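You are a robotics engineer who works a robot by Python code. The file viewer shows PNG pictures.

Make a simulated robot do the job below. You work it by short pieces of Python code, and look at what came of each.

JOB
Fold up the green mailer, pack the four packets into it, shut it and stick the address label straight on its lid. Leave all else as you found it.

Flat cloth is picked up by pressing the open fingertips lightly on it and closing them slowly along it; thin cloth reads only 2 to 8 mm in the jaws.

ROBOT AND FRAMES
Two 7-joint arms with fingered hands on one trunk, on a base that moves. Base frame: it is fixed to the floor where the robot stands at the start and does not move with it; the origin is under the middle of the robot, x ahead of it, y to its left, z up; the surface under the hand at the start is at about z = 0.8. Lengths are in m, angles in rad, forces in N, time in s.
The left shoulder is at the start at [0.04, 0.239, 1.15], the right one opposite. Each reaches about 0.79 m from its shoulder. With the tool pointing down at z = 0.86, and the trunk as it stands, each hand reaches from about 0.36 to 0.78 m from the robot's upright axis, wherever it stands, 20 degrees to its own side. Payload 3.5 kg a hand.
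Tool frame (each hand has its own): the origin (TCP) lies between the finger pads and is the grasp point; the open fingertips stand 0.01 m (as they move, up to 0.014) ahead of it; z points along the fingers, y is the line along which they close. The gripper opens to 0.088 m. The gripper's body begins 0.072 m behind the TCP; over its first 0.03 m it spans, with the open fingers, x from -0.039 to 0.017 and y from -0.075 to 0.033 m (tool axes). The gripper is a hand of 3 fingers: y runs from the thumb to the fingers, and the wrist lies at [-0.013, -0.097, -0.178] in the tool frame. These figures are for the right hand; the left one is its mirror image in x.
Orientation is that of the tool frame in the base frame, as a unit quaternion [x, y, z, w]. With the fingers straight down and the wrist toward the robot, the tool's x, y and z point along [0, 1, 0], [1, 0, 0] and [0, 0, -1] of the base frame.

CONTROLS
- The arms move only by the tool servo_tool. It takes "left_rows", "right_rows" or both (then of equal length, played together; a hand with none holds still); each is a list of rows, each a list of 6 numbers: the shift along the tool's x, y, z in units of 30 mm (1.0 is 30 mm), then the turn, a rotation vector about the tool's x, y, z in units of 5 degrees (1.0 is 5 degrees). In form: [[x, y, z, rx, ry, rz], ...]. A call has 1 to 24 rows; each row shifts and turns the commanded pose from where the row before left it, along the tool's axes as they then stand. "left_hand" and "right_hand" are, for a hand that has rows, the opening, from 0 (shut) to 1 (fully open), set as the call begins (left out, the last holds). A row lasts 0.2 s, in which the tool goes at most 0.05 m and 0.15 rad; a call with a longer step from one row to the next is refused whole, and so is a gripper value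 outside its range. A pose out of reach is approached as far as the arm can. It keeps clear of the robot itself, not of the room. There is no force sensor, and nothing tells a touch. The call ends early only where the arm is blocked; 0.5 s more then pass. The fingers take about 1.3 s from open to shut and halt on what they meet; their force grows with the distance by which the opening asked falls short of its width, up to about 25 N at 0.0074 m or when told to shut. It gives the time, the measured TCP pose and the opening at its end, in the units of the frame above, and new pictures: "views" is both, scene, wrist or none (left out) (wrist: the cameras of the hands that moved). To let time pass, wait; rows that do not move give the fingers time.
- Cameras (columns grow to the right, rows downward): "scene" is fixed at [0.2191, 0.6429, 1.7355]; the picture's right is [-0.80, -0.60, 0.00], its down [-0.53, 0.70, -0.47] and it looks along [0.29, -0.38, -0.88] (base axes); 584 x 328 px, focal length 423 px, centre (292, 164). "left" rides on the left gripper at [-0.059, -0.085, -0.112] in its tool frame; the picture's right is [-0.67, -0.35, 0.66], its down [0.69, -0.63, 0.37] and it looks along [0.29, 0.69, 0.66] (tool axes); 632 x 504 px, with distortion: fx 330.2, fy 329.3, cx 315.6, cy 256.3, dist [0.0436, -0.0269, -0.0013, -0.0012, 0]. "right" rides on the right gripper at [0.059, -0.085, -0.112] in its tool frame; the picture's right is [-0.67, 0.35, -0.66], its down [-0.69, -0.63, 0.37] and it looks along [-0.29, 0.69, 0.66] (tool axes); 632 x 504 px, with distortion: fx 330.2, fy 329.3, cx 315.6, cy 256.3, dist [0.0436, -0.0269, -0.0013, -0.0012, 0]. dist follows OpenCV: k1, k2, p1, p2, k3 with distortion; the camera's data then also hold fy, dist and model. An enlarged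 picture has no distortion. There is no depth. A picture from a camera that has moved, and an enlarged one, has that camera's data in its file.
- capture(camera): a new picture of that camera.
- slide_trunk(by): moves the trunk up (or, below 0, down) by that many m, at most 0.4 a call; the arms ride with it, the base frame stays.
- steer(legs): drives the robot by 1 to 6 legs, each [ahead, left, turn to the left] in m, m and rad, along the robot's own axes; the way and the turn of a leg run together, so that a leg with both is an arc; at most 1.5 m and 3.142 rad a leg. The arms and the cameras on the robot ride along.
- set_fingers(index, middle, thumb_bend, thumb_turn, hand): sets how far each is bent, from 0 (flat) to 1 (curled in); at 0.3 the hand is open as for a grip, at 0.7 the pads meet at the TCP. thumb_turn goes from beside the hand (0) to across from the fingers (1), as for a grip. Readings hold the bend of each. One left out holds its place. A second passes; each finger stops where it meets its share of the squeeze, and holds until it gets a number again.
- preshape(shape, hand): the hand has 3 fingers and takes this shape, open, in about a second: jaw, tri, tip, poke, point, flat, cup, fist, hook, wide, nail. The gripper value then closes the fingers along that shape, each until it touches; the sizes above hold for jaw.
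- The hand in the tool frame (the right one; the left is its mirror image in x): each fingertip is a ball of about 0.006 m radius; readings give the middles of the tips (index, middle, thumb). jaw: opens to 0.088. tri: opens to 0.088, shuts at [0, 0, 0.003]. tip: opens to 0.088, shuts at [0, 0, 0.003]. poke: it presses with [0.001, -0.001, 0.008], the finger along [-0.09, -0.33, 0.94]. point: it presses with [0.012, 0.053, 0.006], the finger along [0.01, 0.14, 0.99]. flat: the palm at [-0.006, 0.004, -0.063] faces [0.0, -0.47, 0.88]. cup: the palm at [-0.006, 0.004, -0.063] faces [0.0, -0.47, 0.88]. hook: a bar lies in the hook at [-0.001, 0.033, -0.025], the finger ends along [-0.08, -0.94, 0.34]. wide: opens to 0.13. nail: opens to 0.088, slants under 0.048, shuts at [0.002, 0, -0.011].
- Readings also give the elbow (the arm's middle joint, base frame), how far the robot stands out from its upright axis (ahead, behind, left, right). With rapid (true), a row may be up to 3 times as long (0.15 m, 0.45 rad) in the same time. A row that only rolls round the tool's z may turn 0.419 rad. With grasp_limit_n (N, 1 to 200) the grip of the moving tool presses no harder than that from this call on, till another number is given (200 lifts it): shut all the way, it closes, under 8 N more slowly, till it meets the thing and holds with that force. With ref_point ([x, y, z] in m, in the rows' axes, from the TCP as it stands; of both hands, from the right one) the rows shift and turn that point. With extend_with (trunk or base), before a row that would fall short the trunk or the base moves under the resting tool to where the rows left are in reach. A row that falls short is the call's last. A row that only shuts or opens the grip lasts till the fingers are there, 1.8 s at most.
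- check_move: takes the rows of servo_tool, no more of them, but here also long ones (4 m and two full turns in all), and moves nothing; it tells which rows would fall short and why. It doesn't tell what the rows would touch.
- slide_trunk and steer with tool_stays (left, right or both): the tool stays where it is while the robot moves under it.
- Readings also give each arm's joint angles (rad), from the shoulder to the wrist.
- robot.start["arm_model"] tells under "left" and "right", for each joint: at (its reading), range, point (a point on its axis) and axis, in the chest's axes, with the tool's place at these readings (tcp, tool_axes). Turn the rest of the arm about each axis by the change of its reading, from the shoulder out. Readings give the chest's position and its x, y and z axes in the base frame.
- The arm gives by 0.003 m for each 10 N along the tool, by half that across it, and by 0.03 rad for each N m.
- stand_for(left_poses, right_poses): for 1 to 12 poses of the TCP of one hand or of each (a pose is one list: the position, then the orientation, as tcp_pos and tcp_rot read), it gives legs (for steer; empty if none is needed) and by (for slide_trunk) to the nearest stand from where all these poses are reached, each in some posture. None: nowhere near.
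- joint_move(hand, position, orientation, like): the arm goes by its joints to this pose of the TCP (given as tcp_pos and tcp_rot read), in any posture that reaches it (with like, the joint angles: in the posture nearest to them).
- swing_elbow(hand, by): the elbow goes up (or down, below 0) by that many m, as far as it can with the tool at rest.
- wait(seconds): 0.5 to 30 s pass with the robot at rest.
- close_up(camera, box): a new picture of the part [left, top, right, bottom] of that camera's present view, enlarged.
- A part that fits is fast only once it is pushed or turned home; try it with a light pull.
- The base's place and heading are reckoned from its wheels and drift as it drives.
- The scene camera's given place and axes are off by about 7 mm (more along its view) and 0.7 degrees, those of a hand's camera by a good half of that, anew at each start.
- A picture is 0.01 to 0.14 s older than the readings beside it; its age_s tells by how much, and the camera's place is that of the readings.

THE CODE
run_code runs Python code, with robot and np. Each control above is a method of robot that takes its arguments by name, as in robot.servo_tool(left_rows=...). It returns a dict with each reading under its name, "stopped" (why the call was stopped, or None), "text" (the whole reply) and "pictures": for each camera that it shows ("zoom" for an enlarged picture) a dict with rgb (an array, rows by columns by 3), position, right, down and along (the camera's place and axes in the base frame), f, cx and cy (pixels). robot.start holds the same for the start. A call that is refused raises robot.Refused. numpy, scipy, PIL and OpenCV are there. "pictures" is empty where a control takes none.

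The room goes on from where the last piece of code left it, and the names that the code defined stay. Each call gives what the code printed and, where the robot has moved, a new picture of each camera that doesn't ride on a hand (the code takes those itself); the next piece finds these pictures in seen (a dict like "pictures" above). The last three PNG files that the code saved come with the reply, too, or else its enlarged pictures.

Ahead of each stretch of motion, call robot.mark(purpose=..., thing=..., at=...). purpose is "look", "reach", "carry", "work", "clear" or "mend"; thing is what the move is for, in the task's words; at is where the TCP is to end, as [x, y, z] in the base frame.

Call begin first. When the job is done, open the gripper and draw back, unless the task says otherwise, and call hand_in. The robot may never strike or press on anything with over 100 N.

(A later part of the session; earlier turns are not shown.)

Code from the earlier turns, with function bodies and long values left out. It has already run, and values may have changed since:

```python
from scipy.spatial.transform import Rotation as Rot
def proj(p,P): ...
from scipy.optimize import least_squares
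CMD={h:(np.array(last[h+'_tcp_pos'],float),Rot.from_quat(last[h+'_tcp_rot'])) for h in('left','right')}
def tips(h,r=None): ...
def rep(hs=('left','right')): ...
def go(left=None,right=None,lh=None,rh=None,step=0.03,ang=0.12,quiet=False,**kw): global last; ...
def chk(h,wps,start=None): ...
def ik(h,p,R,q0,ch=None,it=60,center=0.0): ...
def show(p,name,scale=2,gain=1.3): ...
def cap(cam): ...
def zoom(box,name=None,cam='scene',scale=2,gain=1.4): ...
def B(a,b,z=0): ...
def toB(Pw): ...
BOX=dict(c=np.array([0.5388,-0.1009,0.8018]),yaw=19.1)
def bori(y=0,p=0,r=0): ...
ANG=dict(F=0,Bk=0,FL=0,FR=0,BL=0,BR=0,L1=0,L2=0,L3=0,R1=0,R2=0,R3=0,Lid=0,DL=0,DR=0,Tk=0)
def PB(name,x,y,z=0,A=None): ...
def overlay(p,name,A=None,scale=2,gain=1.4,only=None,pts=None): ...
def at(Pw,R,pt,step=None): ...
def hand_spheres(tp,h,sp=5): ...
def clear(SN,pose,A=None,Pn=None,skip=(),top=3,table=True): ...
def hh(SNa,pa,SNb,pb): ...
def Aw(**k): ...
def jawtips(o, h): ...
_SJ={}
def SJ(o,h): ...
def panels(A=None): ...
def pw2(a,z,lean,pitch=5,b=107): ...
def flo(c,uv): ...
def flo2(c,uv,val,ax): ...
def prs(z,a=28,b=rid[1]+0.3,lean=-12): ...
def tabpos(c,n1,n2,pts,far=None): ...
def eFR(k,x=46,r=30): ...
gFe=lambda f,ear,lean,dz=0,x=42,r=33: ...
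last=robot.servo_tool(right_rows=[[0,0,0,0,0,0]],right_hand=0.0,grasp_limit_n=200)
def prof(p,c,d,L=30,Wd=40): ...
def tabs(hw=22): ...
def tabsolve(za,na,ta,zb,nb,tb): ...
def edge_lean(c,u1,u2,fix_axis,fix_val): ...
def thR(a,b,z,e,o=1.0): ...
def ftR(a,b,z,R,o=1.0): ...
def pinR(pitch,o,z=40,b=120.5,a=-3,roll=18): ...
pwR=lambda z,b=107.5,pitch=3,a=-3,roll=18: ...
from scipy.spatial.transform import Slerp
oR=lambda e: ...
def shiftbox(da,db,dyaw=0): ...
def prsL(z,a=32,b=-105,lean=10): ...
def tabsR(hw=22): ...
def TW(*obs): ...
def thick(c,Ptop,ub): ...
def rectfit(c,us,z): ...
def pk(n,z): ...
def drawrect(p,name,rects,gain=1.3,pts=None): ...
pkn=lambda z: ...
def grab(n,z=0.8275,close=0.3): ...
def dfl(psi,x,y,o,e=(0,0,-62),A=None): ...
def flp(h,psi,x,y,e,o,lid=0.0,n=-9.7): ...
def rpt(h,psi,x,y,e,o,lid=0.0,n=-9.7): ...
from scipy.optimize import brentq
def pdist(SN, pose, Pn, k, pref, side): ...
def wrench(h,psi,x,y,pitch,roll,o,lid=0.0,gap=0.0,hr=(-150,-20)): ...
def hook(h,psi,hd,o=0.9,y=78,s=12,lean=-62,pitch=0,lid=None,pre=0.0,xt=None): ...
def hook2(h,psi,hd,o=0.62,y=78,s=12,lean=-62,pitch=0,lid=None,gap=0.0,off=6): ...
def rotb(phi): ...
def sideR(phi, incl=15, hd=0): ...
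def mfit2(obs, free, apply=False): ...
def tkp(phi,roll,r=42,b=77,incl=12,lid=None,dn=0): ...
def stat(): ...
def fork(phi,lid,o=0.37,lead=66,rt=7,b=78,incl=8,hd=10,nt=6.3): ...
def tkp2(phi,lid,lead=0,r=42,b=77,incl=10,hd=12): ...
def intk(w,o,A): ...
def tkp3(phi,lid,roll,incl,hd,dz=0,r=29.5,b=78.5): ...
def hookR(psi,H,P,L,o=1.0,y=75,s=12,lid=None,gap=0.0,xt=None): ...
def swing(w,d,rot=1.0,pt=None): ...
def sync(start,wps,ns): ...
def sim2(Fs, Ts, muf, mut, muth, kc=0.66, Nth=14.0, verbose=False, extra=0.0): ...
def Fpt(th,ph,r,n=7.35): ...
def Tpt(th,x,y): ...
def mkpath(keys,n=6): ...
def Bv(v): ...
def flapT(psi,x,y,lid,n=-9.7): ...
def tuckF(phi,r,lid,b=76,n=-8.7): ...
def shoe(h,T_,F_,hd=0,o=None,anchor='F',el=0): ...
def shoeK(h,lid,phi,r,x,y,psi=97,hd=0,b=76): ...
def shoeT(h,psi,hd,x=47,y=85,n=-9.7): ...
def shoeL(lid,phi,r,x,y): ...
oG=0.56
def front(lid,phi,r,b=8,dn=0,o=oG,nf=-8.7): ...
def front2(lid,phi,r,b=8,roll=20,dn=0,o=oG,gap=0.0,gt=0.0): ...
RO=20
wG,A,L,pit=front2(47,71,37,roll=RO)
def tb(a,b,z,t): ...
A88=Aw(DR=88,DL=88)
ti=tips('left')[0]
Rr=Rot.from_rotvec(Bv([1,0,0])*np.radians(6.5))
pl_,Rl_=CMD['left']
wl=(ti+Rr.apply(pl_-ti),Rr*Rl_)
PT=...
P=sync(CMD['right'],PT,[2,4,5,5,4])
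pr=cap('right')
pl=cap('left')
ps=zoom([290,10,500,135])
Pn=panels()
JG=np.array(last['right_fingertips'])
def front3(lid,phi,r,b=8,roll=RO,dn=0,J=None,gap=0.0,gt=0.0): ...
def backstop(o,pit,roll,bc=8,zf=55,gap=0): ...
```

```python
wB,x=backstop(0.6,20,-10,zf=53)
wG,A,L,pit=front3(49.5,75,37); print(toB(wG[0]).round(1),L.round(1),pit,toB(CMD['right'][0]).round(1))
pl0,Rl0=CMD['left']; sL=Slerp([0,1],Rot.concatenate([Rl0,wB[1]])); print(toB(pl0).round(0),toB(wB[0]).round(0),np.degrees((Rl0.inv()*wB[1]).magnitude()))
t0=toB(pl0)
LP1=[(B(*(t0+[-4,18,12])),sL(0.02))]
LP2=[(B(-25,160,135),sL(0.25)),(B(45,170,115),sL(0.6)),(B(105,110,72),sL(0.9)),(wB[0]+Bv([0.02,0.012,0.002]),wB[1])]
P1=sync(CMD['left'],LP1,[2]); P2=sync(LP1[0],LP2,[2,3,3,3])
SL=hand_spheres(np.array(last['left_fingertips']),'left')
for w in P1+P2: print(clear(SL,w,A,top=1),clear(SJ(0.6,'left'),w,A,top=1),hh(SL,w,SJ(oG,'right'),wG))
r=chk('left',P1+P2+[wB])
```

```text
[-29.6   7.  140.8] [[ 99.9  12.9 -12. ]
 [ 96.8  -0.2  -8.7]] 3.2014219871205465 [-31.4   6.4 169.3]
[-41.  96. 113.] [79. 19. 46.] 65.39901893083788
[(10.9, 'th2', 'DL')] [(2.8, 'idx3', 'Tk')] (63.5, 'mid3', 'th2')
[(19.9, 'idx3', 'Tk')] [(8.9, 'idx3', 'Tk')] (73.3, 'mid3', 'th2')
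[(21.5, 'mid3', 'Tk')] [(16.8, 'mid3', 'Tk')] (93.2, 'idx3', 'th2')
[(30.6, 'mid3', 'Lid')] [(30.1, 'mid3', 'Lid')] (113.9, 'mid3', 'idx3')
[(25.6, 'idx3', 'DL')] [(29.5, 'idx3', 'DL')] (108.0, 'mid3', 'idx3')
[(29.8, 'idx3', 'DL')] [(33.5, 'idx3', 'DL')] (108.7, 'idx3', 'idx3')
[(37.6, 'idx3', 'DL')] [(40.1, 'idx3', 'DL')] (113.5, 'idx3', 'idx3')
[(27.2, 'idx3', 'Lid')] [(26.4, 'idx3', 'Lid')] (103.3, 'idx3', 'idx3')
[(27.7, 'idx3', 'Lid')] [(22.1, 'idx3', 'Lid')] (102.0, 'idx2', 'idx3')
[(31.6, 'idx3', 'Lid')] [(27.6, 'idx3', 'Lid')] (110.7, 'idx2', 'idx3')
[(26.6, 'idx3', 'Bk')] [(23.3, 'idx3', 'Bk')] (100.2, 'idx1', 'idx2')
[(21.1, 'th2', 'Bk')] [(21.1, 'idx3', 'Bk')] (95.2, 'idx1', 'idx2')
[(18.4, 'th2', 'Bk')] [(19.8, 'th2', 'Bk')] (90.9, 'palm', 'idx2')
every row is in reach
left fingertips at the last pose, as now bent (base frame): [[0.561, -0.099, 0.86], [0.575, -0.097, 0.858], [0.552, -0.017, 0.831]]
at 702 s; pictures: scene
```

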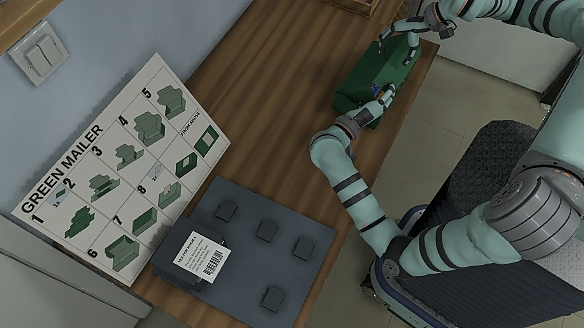

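```python
robot.mark(purpose='work',thing='lid and tuck flap of the green mailer',at=wG[0].tolist())
mid=(wG[0]+np.array([0,0,0.008]),wG[1])
ok=go(right=sync(CMD['right'],[mid,wG],[1,2]),left=[CMD['left']]*3+P1,step=0.045,ang=0.149)
print(toB(tips('right')).round(1))
if ok:
    robot.mark(purpose='reach',thing='back wall of the green mailer, to steady it',at=P2[-1][0].tolist())
    go(left=P2,lh=0.6*88/130,step=0.045,ang=0.149)
print(np.array(last['left_fingertips']),toB(tips('left')).round(1),toB(tips('right')).round(1))
ANG['Lid']=49.5; ANG['Tk']=75
pr=cap('right'); overlay(pr,'r.png',gain=1.5); pl=cap('left'); overlay(pl,'l.png',gain=1.8)
ps=zoom([290,10,500,135]); overlay(ps,'s.png',gain=1.6)
```

```text
left tcp [0.428  0.0274 0.9262] err mm [ 1.7 -0.1 -0.6] ang [ 0.3 -0.2  0.2] w 0.0745 bend [0.36, 0.36, 0.35, 0.98]
right tcp [ 0.4515 -0.0769  0.9443] err mm [1.9 0.9 1.7] ang [0.2 0.5 0. ] w 0.05 bend [0.48, 0.47, 0.47, 0.99]
[[  3.1  13.6 142.7]
 [  3.    0.5 138.2]
 [-59.6   9.4 138.1]]
left tcp [ 0.5767 -0.0466  0.849 ] err mm [ 0.6 -2.7 -1. ] ang [ 0.2 -0.3  0.1] w 0.0514 bend [0.46, 0.46, 0.48, 1.0]
[[-0.005   0.032   0.003 ]
 [ 0.009   0.0327  0.0025]
 [-0.0007 -0.0331  0.0023]] [[ 96.6  -3.2  55.6]
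 [110.6  -3.4  54.1]
 [ 96.1  58.5  34.4]] [[  3.2  13.5 142.8]
 [  3.2   0.4 138.3]
 [-58.5   8.5 139.1]]
at 707 s; pictures: scene, r.png, l.png, s.png
```

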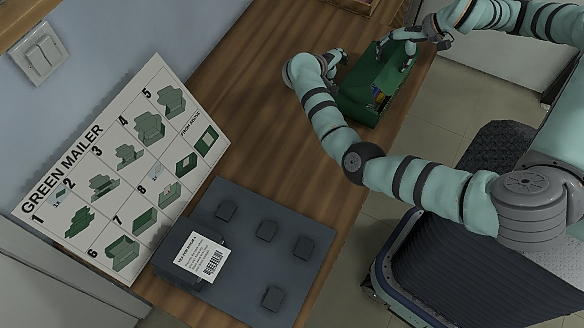

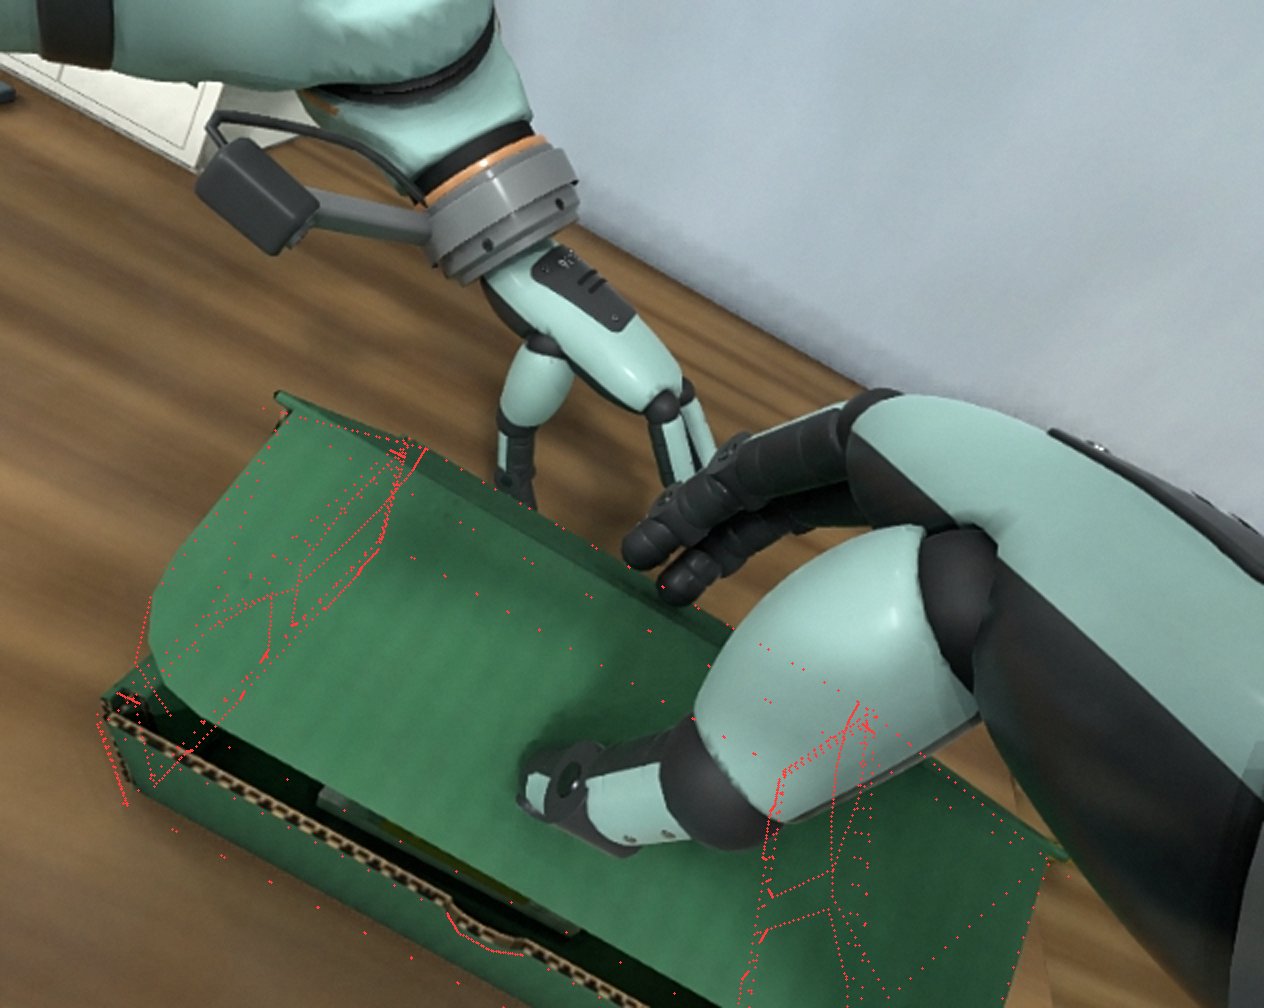

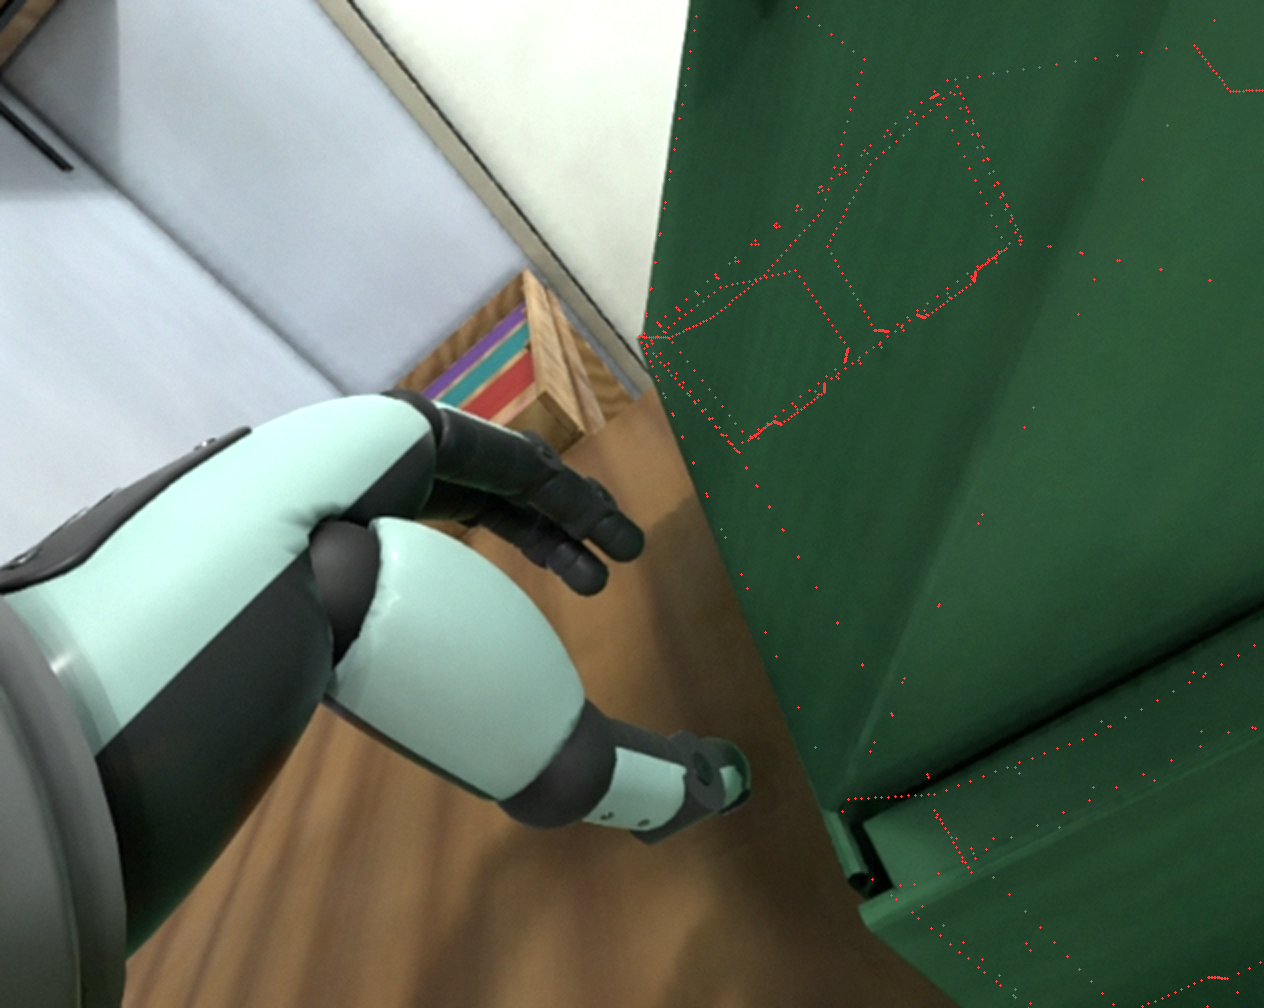

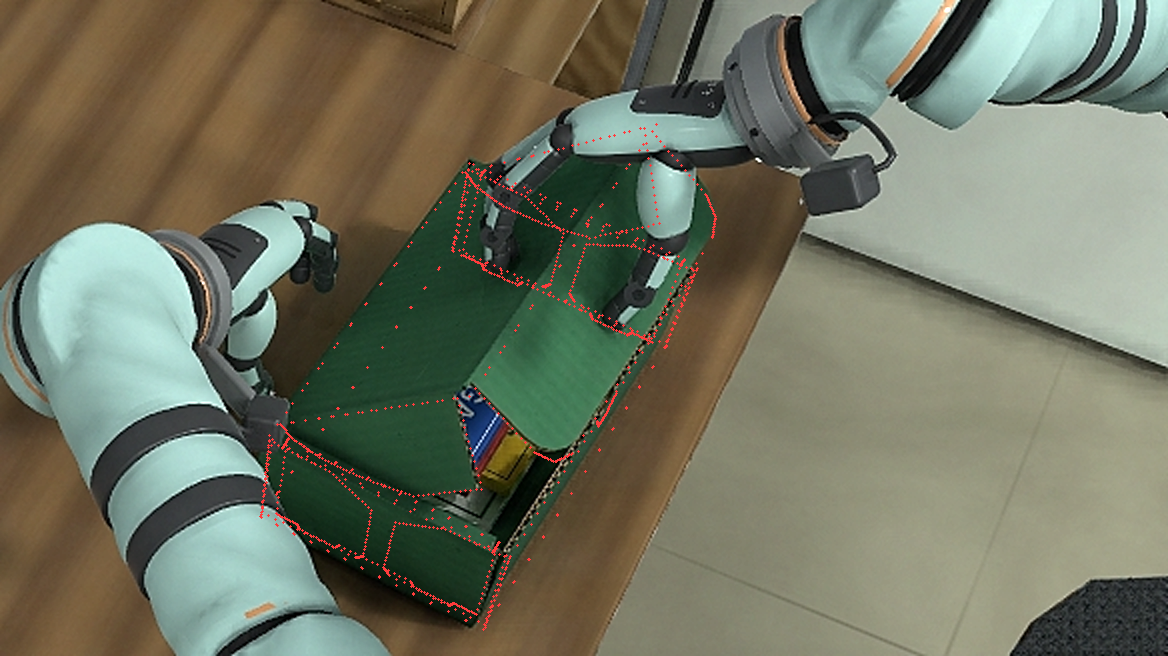

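```python
obs=[(pr,'F',[(63.7,-100,-1.35),(63.7,100,-1.35)],(190,754)),(pr,'F',[(63.7,-100,-1.35),(63.7,100,-1.35)],(630,997)),
(pr,'F',(63.7,-11,-1.35),(447,900)),(pr,'F',(63.7,11,-1.35),(523,943)),
(pr,'Lid',(123.5,100.5,-1.35),(279,397)),(pr,'Lid',(123.5,-100.5,-1.35),(1069,859)),
(pr,'Tk',[(58,-79,-2.7),(58,79,-2.7)],(222,726)),(pr,'Tk',[(58,-79,-2.7),(58,79,-2.7)],(700,992)),
(pl,'Bk',[(0,108.3,-2.7),(65.5,108.3,-2.7)],(835,850)),(pl,'Bk',[(65.5,-108.3,-2.7),(65.5,108.3,-2.7)],(760,652)),(pl,'Bk',[(65.5,-108.3,-2.7),(65.5,108.3,-2.7)],(680,450)),
(ps,'L1',(0,65,-1.35),(472,626))]
print(PB('L1',0,65,-1.35),PB('Bk',0,108.3))
W_=mfit2(obs[:8]+obs[9:],['x','y','yaw','Lid','Tk'],apply=True); print(BOX)
overlay(pr,'r.png',gain=1.5); overlay(pl,'l.png',gain=1.8)
print(toB(tips('right')).round(1),toB(tips('left')).round(1))
M=panels()['Tk'][0]; print('thumb on tuck',((toB(tips('right')[2])-M[:3,3])@M[:3,:3]).round(1)); M=panels()['Lid'][0]; print('fingers on lid',((toB(tips('right')[:2])-M[:3,3])@M[:3,:3]).round(1))
```

```text
[-65.     110.45    -1.3004] [ 65.5 108.3   0. ]
{'x': 3.7, 'y': 0.5, 'yaw': -0.4, 'Lid': 49.9, 'Tk': 74.6} res mm 4.8
{'c': array([ 0.4834, -0.082 ,  0.8018]), 'yaw': 4.1202873369840045}
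[[ -0.6  13.3 142.8]
 [ -0.5   0.2 138.3]
 [-62.3   7.9 139.1]] [[ 92.9  -2.7  55.6]
 [106.8  -2.8  54.1]
 [ 91.9  59.   34.4]]
thumb on tuck [ 35.9   7.9 -13.1]
fingers on lid [[102.1  13.3 -12.7]
 [ 99.    0.2  -9.4]]
at 707 s; pictures: r.png, l.png
```

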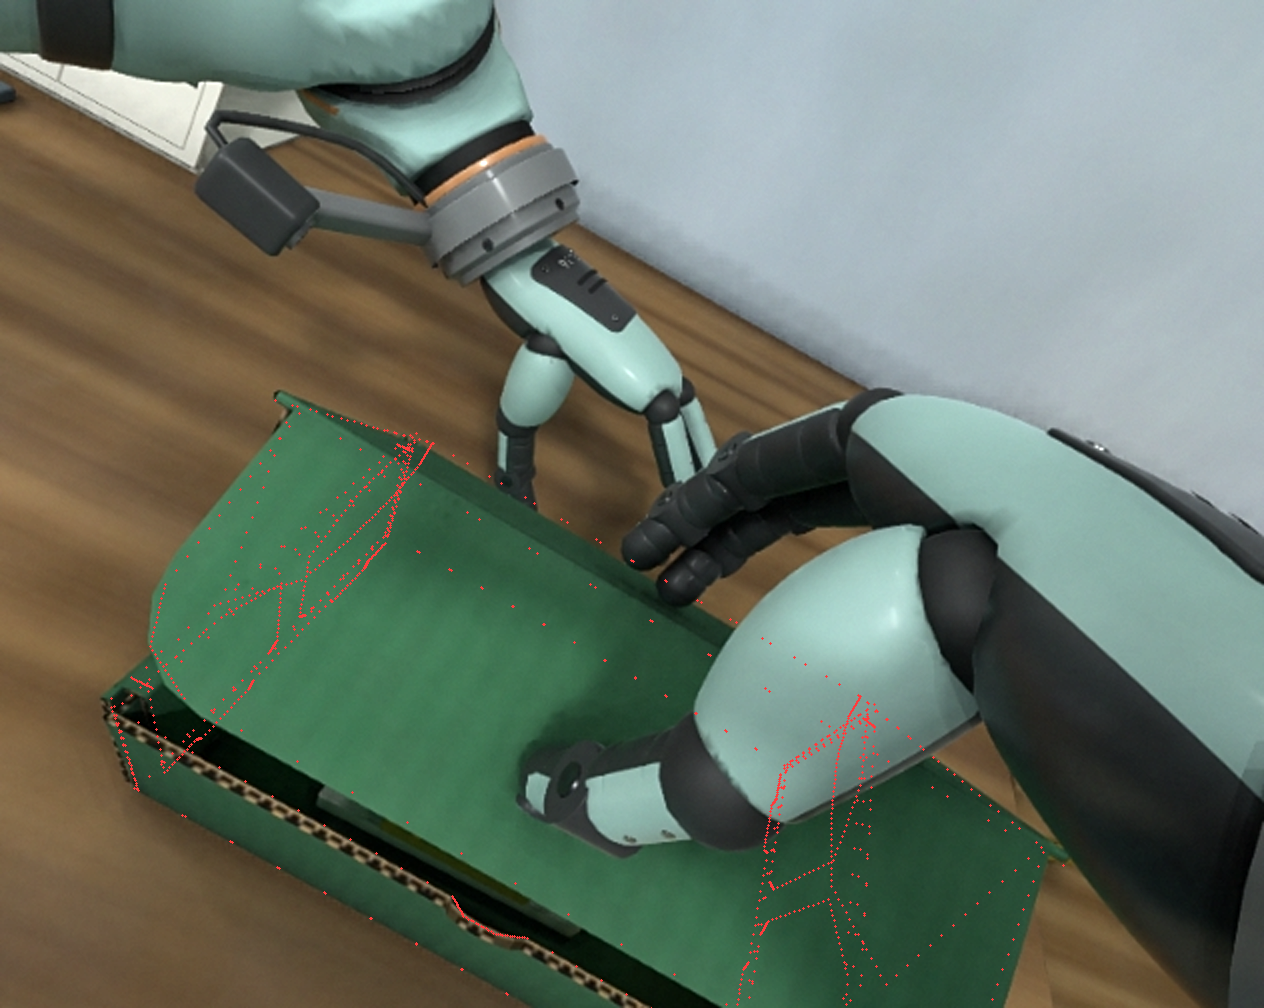

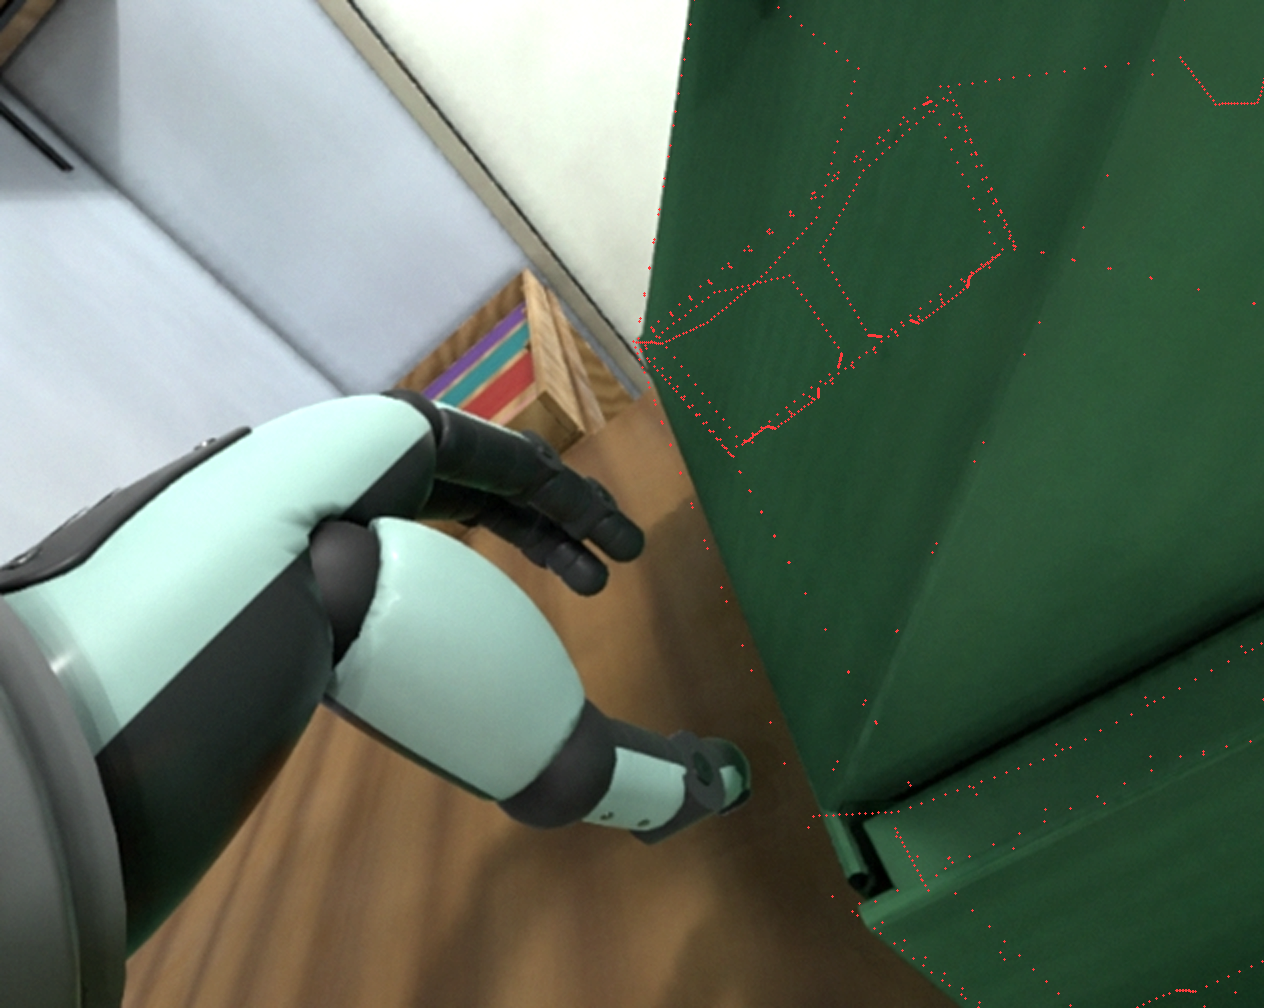

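```python
wB,x=backstop(0.6,20,-10,zf=52,gap=-2.5); wB=(wB[0]+np.array([-0.0005,0.002,0.0005]),wB[1])
K1=[(52,82,37),(56,92,38),(60,101,38.5)]
WR=[front3(*k,gt=1.0)[0] for k in K1]
WR=[(w[0]-np.array([0.0012,0.0008,0.001]),w[1]) for w in WR]
print(toB(CMD['right'][0]).round(1),[toB(w[0]).round(1) for w in WR])
robot.mark(purpose='work',thing='tuck flap and lid of the green mailer',at=WR[-1][0].tolist())
PL=sync(CMD['left'],[(wB[0]+Bv([0.004,0,0]),wB[1]),wB],[1,1])
PR=[CMD['right']]*2+sync(CMD['right'],WR,[2,2,2])
go(left=PL,right=PR,step=0.045,ang=0.149)
print(toB(tips('right')).round(1),toB(tips('left')).round(1),np.array(last['right_fingertips']))
ANG['Lid']=60; ANG['Tk']=101
pr=cap('right'); overlay(pr,'r.png',gain=1.5); pl=cap('left'); overlay(pl,'l.png',gain=1.8)
ps=zoom([290,10,500,135]); overlay(ps,'s.png',gain=1.6)
```

```text
[-33.4   6.6 140.8] [array([-33.1,   6.3, 133.3]), array([-35.2,   6.3, 122.2]), array([-35. ,   6.3, 111.5])]
left tcp [ 0.5608 -0.0572  0.8453] err mm [ 2.8 -1.4 -2.2] ang [ 0.1 -0.   0.2] w 0.0514 bend [0.46, 0.46, 0.48, 1.0]
right tcp [ 0.4503 -0.0763  0.9152] err mm [2.3 1.9 1.9] ang [ 0.2  0.4 -0.2] w 0.0494 bend [0.48, 0.47, 0.47, 1.0]
[[ -3.8  13.8 124. ]
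 [ -2.3   0.6 119.7]
 [-61.2   8.4  98.8]] [[ 76.1 -12.1  52. ]
 [ 90.1 -12.3  50.4]
 [ 76.8  49.2  30.6]] [[ 0.0052  0.0306  0.0035]
 [-0.0087  0.0304  0.0032]
 [-0.0007 -0.032   0.0022]]
at 709 s; pictures: scene, r.png, l.png, s.png
```

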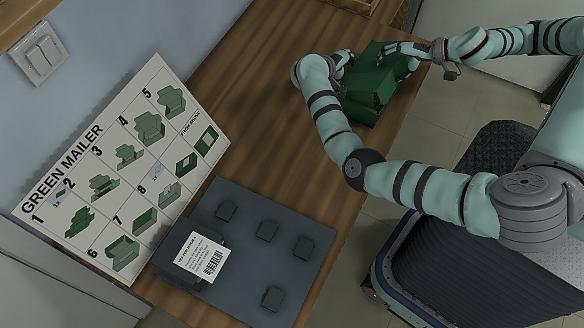

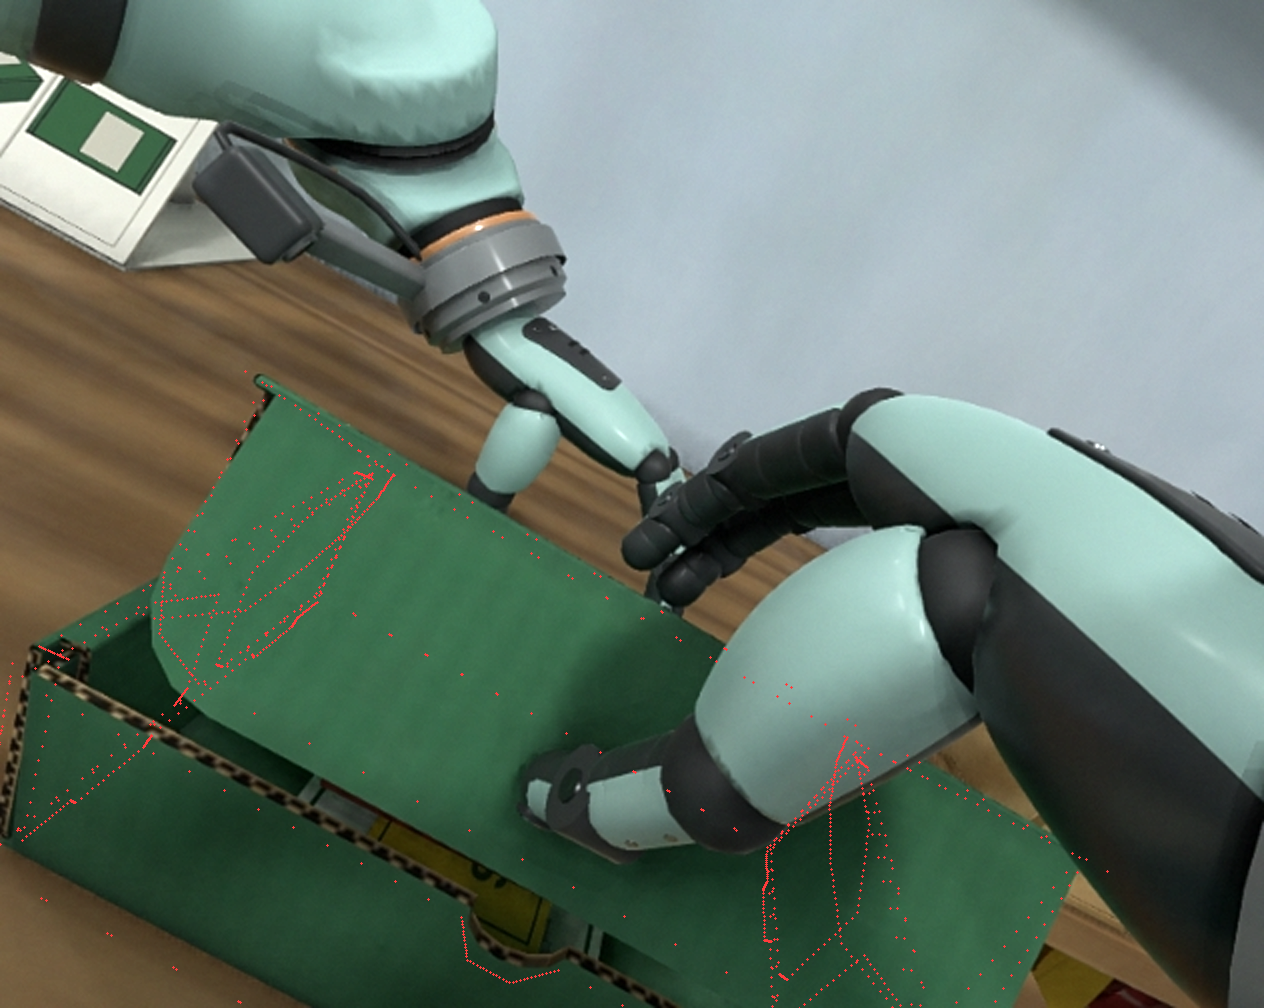

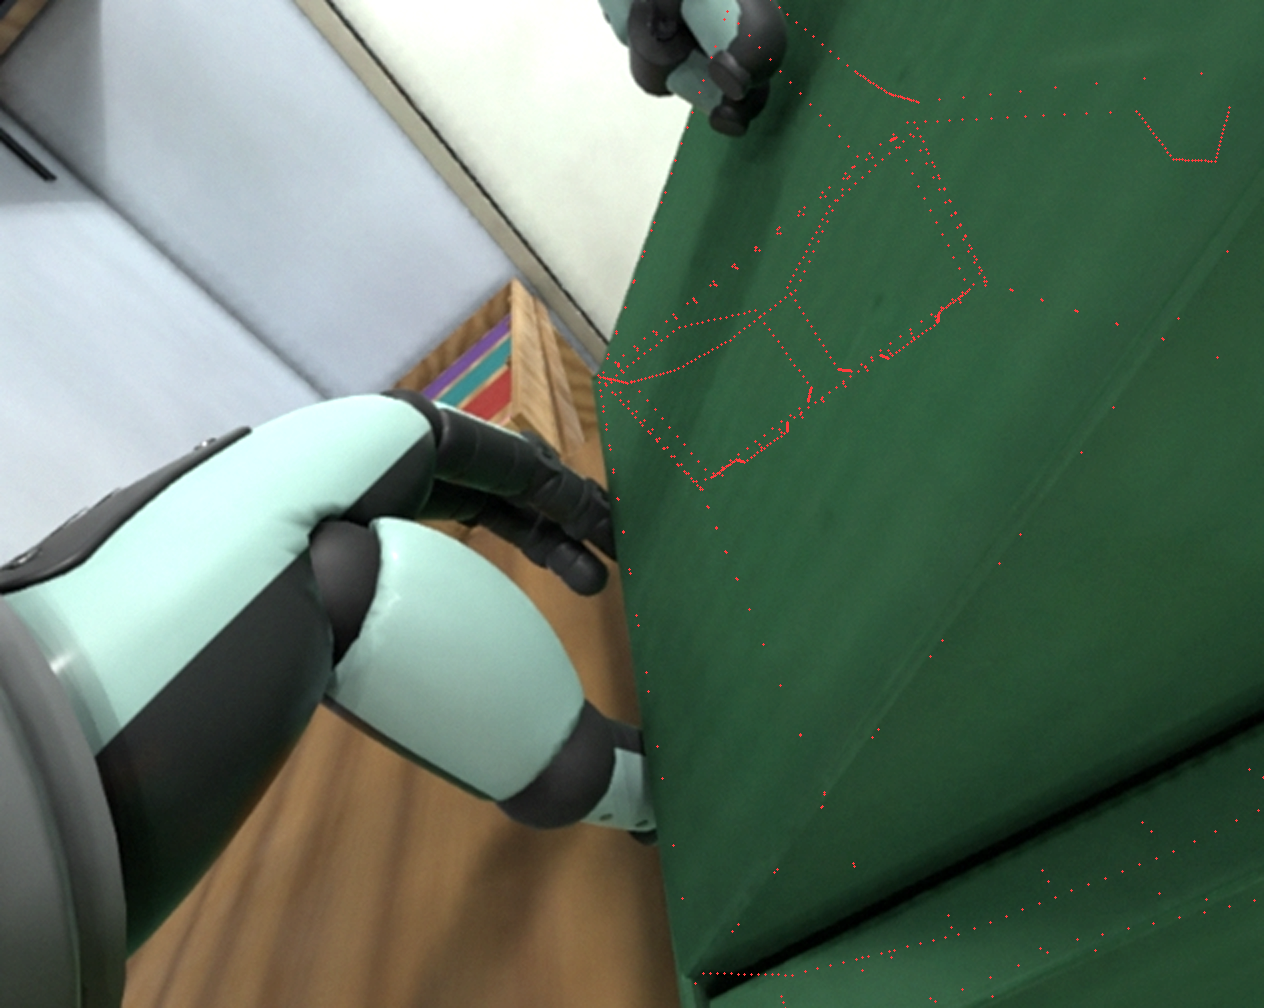

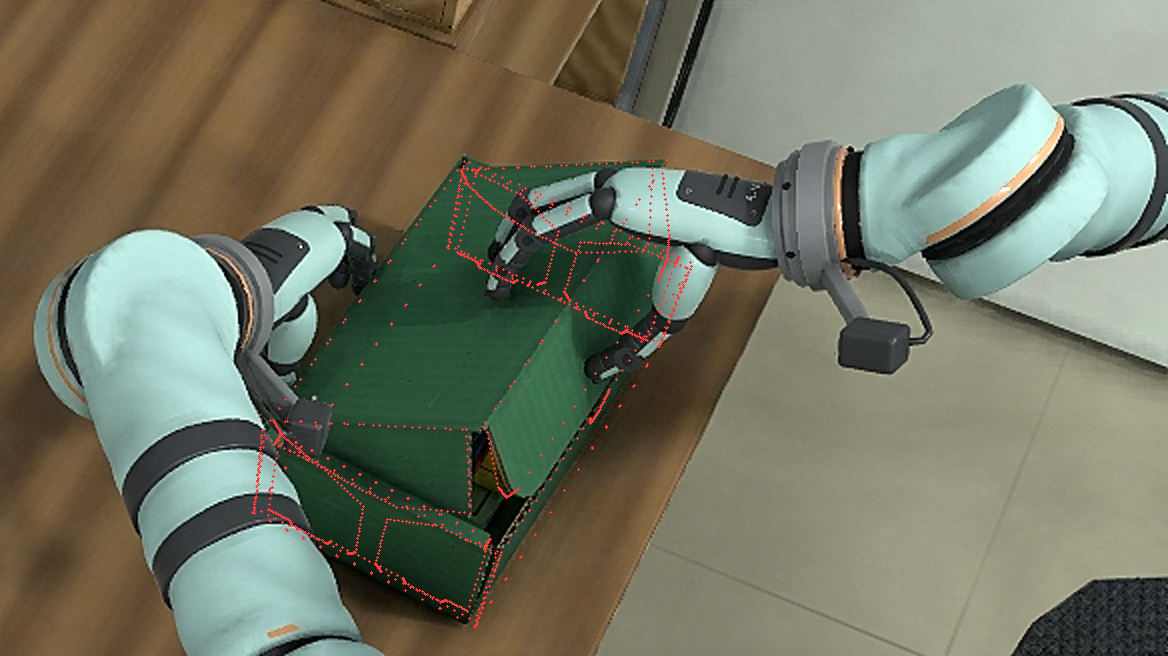

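```python
show(pr,'r.png',2,2.0)
Ft=[(63.7,-100,-1.35),(63.7,100,-1.35)]; Fb=[(-1.5,-100,-2.7),(-1.5,100,-2.7)]; Tt=[(58,-79,-2.7),(58,79,-2.7)]; Hb=[(65.5,-108.3,-2.7),(65.5,108.3,-2.7)]
obs=[(pr,'F',Ft,(100,702)),(pr,'F',Ft,(400,860)),(pr,'F',Ft,(650,995)),(pr,'F',(63.7,-11,-1.35),(470,897)),(pr,'F',(63.7,11,-1.35),(573,953)),
(pr,'F',Fb,(15,847)),(pr,'F',Fb,(320,1005)),(pr,'Lid',(123.5,100.5,-1.35),(261,381)),(pr,'Lid',(123.5,-100.5,-1.35),(1082,868)),
(pr,'Tk',Tt,(212,717)),(pr,'Tk',Tt,(500,872)),(pr,'Tk',Tt,(640,947)),
(pl,'Bk',Hb,(600,385)),(pl,'Bk',Hb,(670,930))]
W_=mfit2(obs,['x','y','yaw','Lid','Tk'])
W_=mfit2(obs,['x','y','yaw','pitch','Lid','Tk'])
for b in (-79,0,79): print(toB(W_('Tk',(58,b,-2.7))).round(1),toB(W_('F',(63.7,-b,0))).round(1))
```

```text
{'x': 5.9, 'y': -0.5, 'yaw': -0.4, 'Lid': 62.4, 'Tk': 93.7} res mm 6.9
{'x': 5.9, 'y': -0.5, 'yaw': -0.4, 'pitch': 0.0, 'Lid': 62.5, 'Tk': 94.0} res mm 6.9
[-62.5 -79.4  74. ] [-61.3 -79.4  63.7]
[-61.9  -0.4  74. ] [-60.7  -0.4  63.7]
[-61.4  78.6  74. ] [-60.2  78.6  63.7]
at 709 s; pictures: r.png
```

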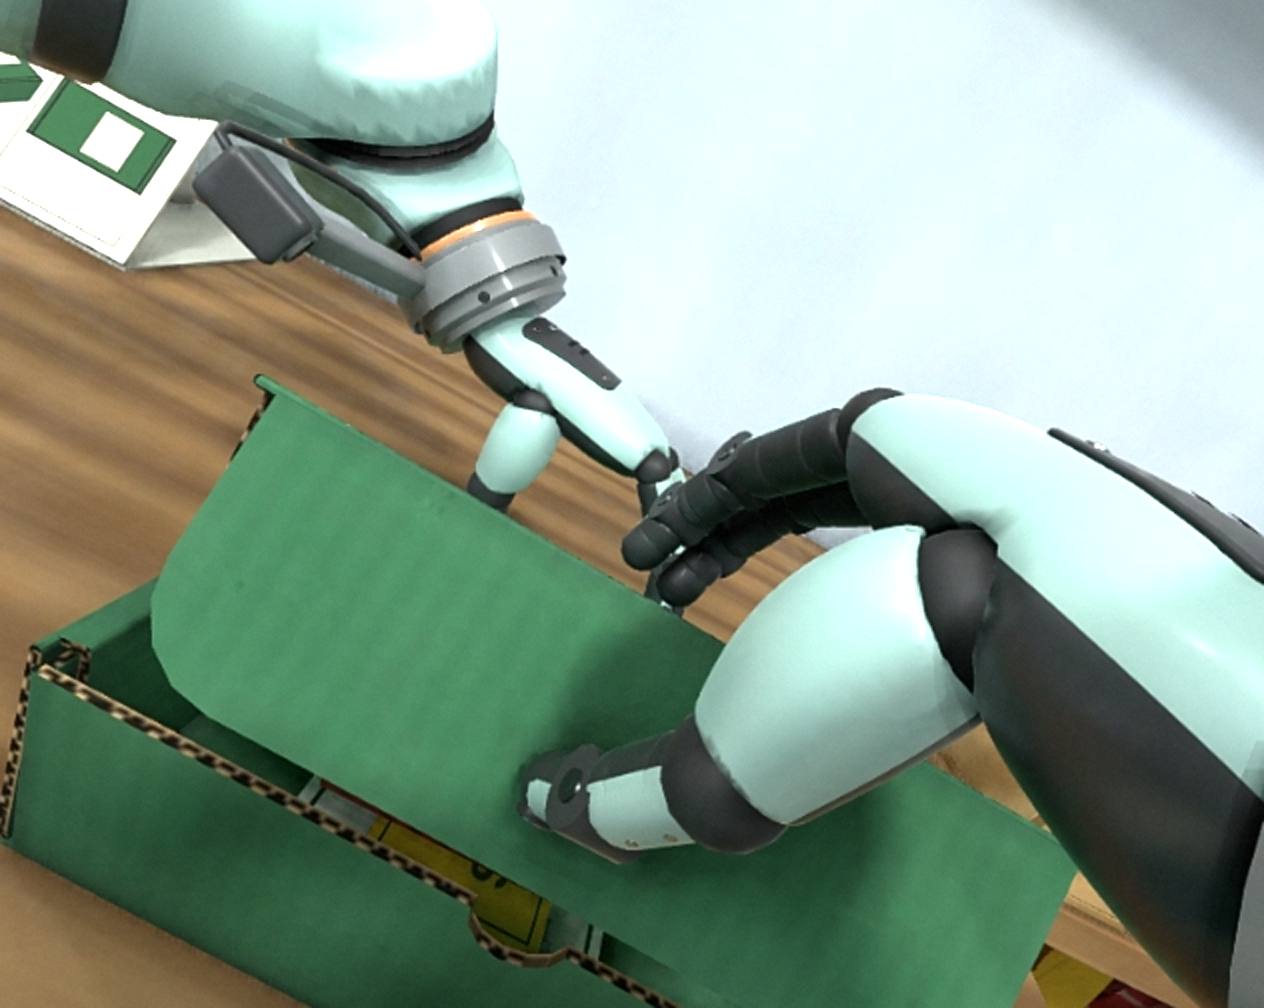

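```python
def rel(k0,k1,**kw):
    w0=front3(*k0)[0]; w1=front3(*k1,**kw)[0]; p,R=CMD['right']
    t=p+R.apply(JG[2])+(w1[0]+w1[1].apply(JG[2]))-(w0[0]+w0[1].apply(JG[2])); Rn=w1[1]*w0[1].inv()*R
    return at(t,Rn,JG[2])[:2]
M=panels(Aw(Lid=62.4,Tk=94))['Tk'][0]; print('thumb on tuck',((toB(tips('right')[2])-[5,0,0]-M[:3,3])@M[:3,:3]).round(1))
k0=(62.4,94,34)
WR=[rel(k0,(64,103,35),gap=-0.5),rel(k0,(69.5,104.5,34),gap=-1.5)]
for w in WR: print(toB(w[0]+w[1].apply(JG)).round(1).tolist())
robot.mark(purpose='work',thing='tuck flap into the green mailer',at=WR[-1][0].tolist())
go(right=sync(CMD['right'],WR,[2,2]),step=0.045,ang=0.149)
print(toB(tips('right')).round(1),toB(tips('left')).round(1),np.array(last['right_fingertips'])); rep(['left'])
BOX['c']=BOX['c']+Bv([0.004,0,0]); BOX['yaw']-=0.3
ANG['Lid']=69.5; ANG['Tk']=104
pr=cap('right'); overlay(pr,'r.png',gain=2.0); pl=cap('left'); overlay(pl,'l.png',gain=1.8)
ps=zoom([290,10,500,135]); show(ps,'s.png',2,1.8)
```

```text
thumb on tuck [ 35.    8.4 -11.7]
[[-4.3, 12.2, 117.5], [-2.6, -0.9, 113.4], [-59.6, 7.3, 88.9]]
[[-6.8, 12.2, 108.6], [-4.8, -0.9, 104.5], [-60.5, 7.3, 77.1]]
right tcp [ 0.4491 -0.0785  0.8977] err mm [ 0.3 -0.4  1.1] ang [0.1 0.5 0.3] w 0.0512 bend [0.48, 0.47, 0.45, 1.0]
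[[ -6.4  11.9 109.4]
 [ -4.4  -1.2 105.3]
 [-59.6   7.   78.6]] [[76.5 -2.8 49.5]
 [89.7 -5.7 48.5]
 [77.1 30.6 38.4]] [[ 0.0052  0.0306  0.0035]
 [-0.0087  0.0304  0.0032]
 [ 0.     -0.0308  0.0029]]
left tcp [ 0.561  -0.0577  0.8452] err mm [ 3.  -1.9 -2.3] ang [ 0.1 -0.   0.3] w 0.0348 bend [0.56, 0.52, 0.59, 1.0]
at 710 s; pictures: scene, r.png, l.png, s.png
```

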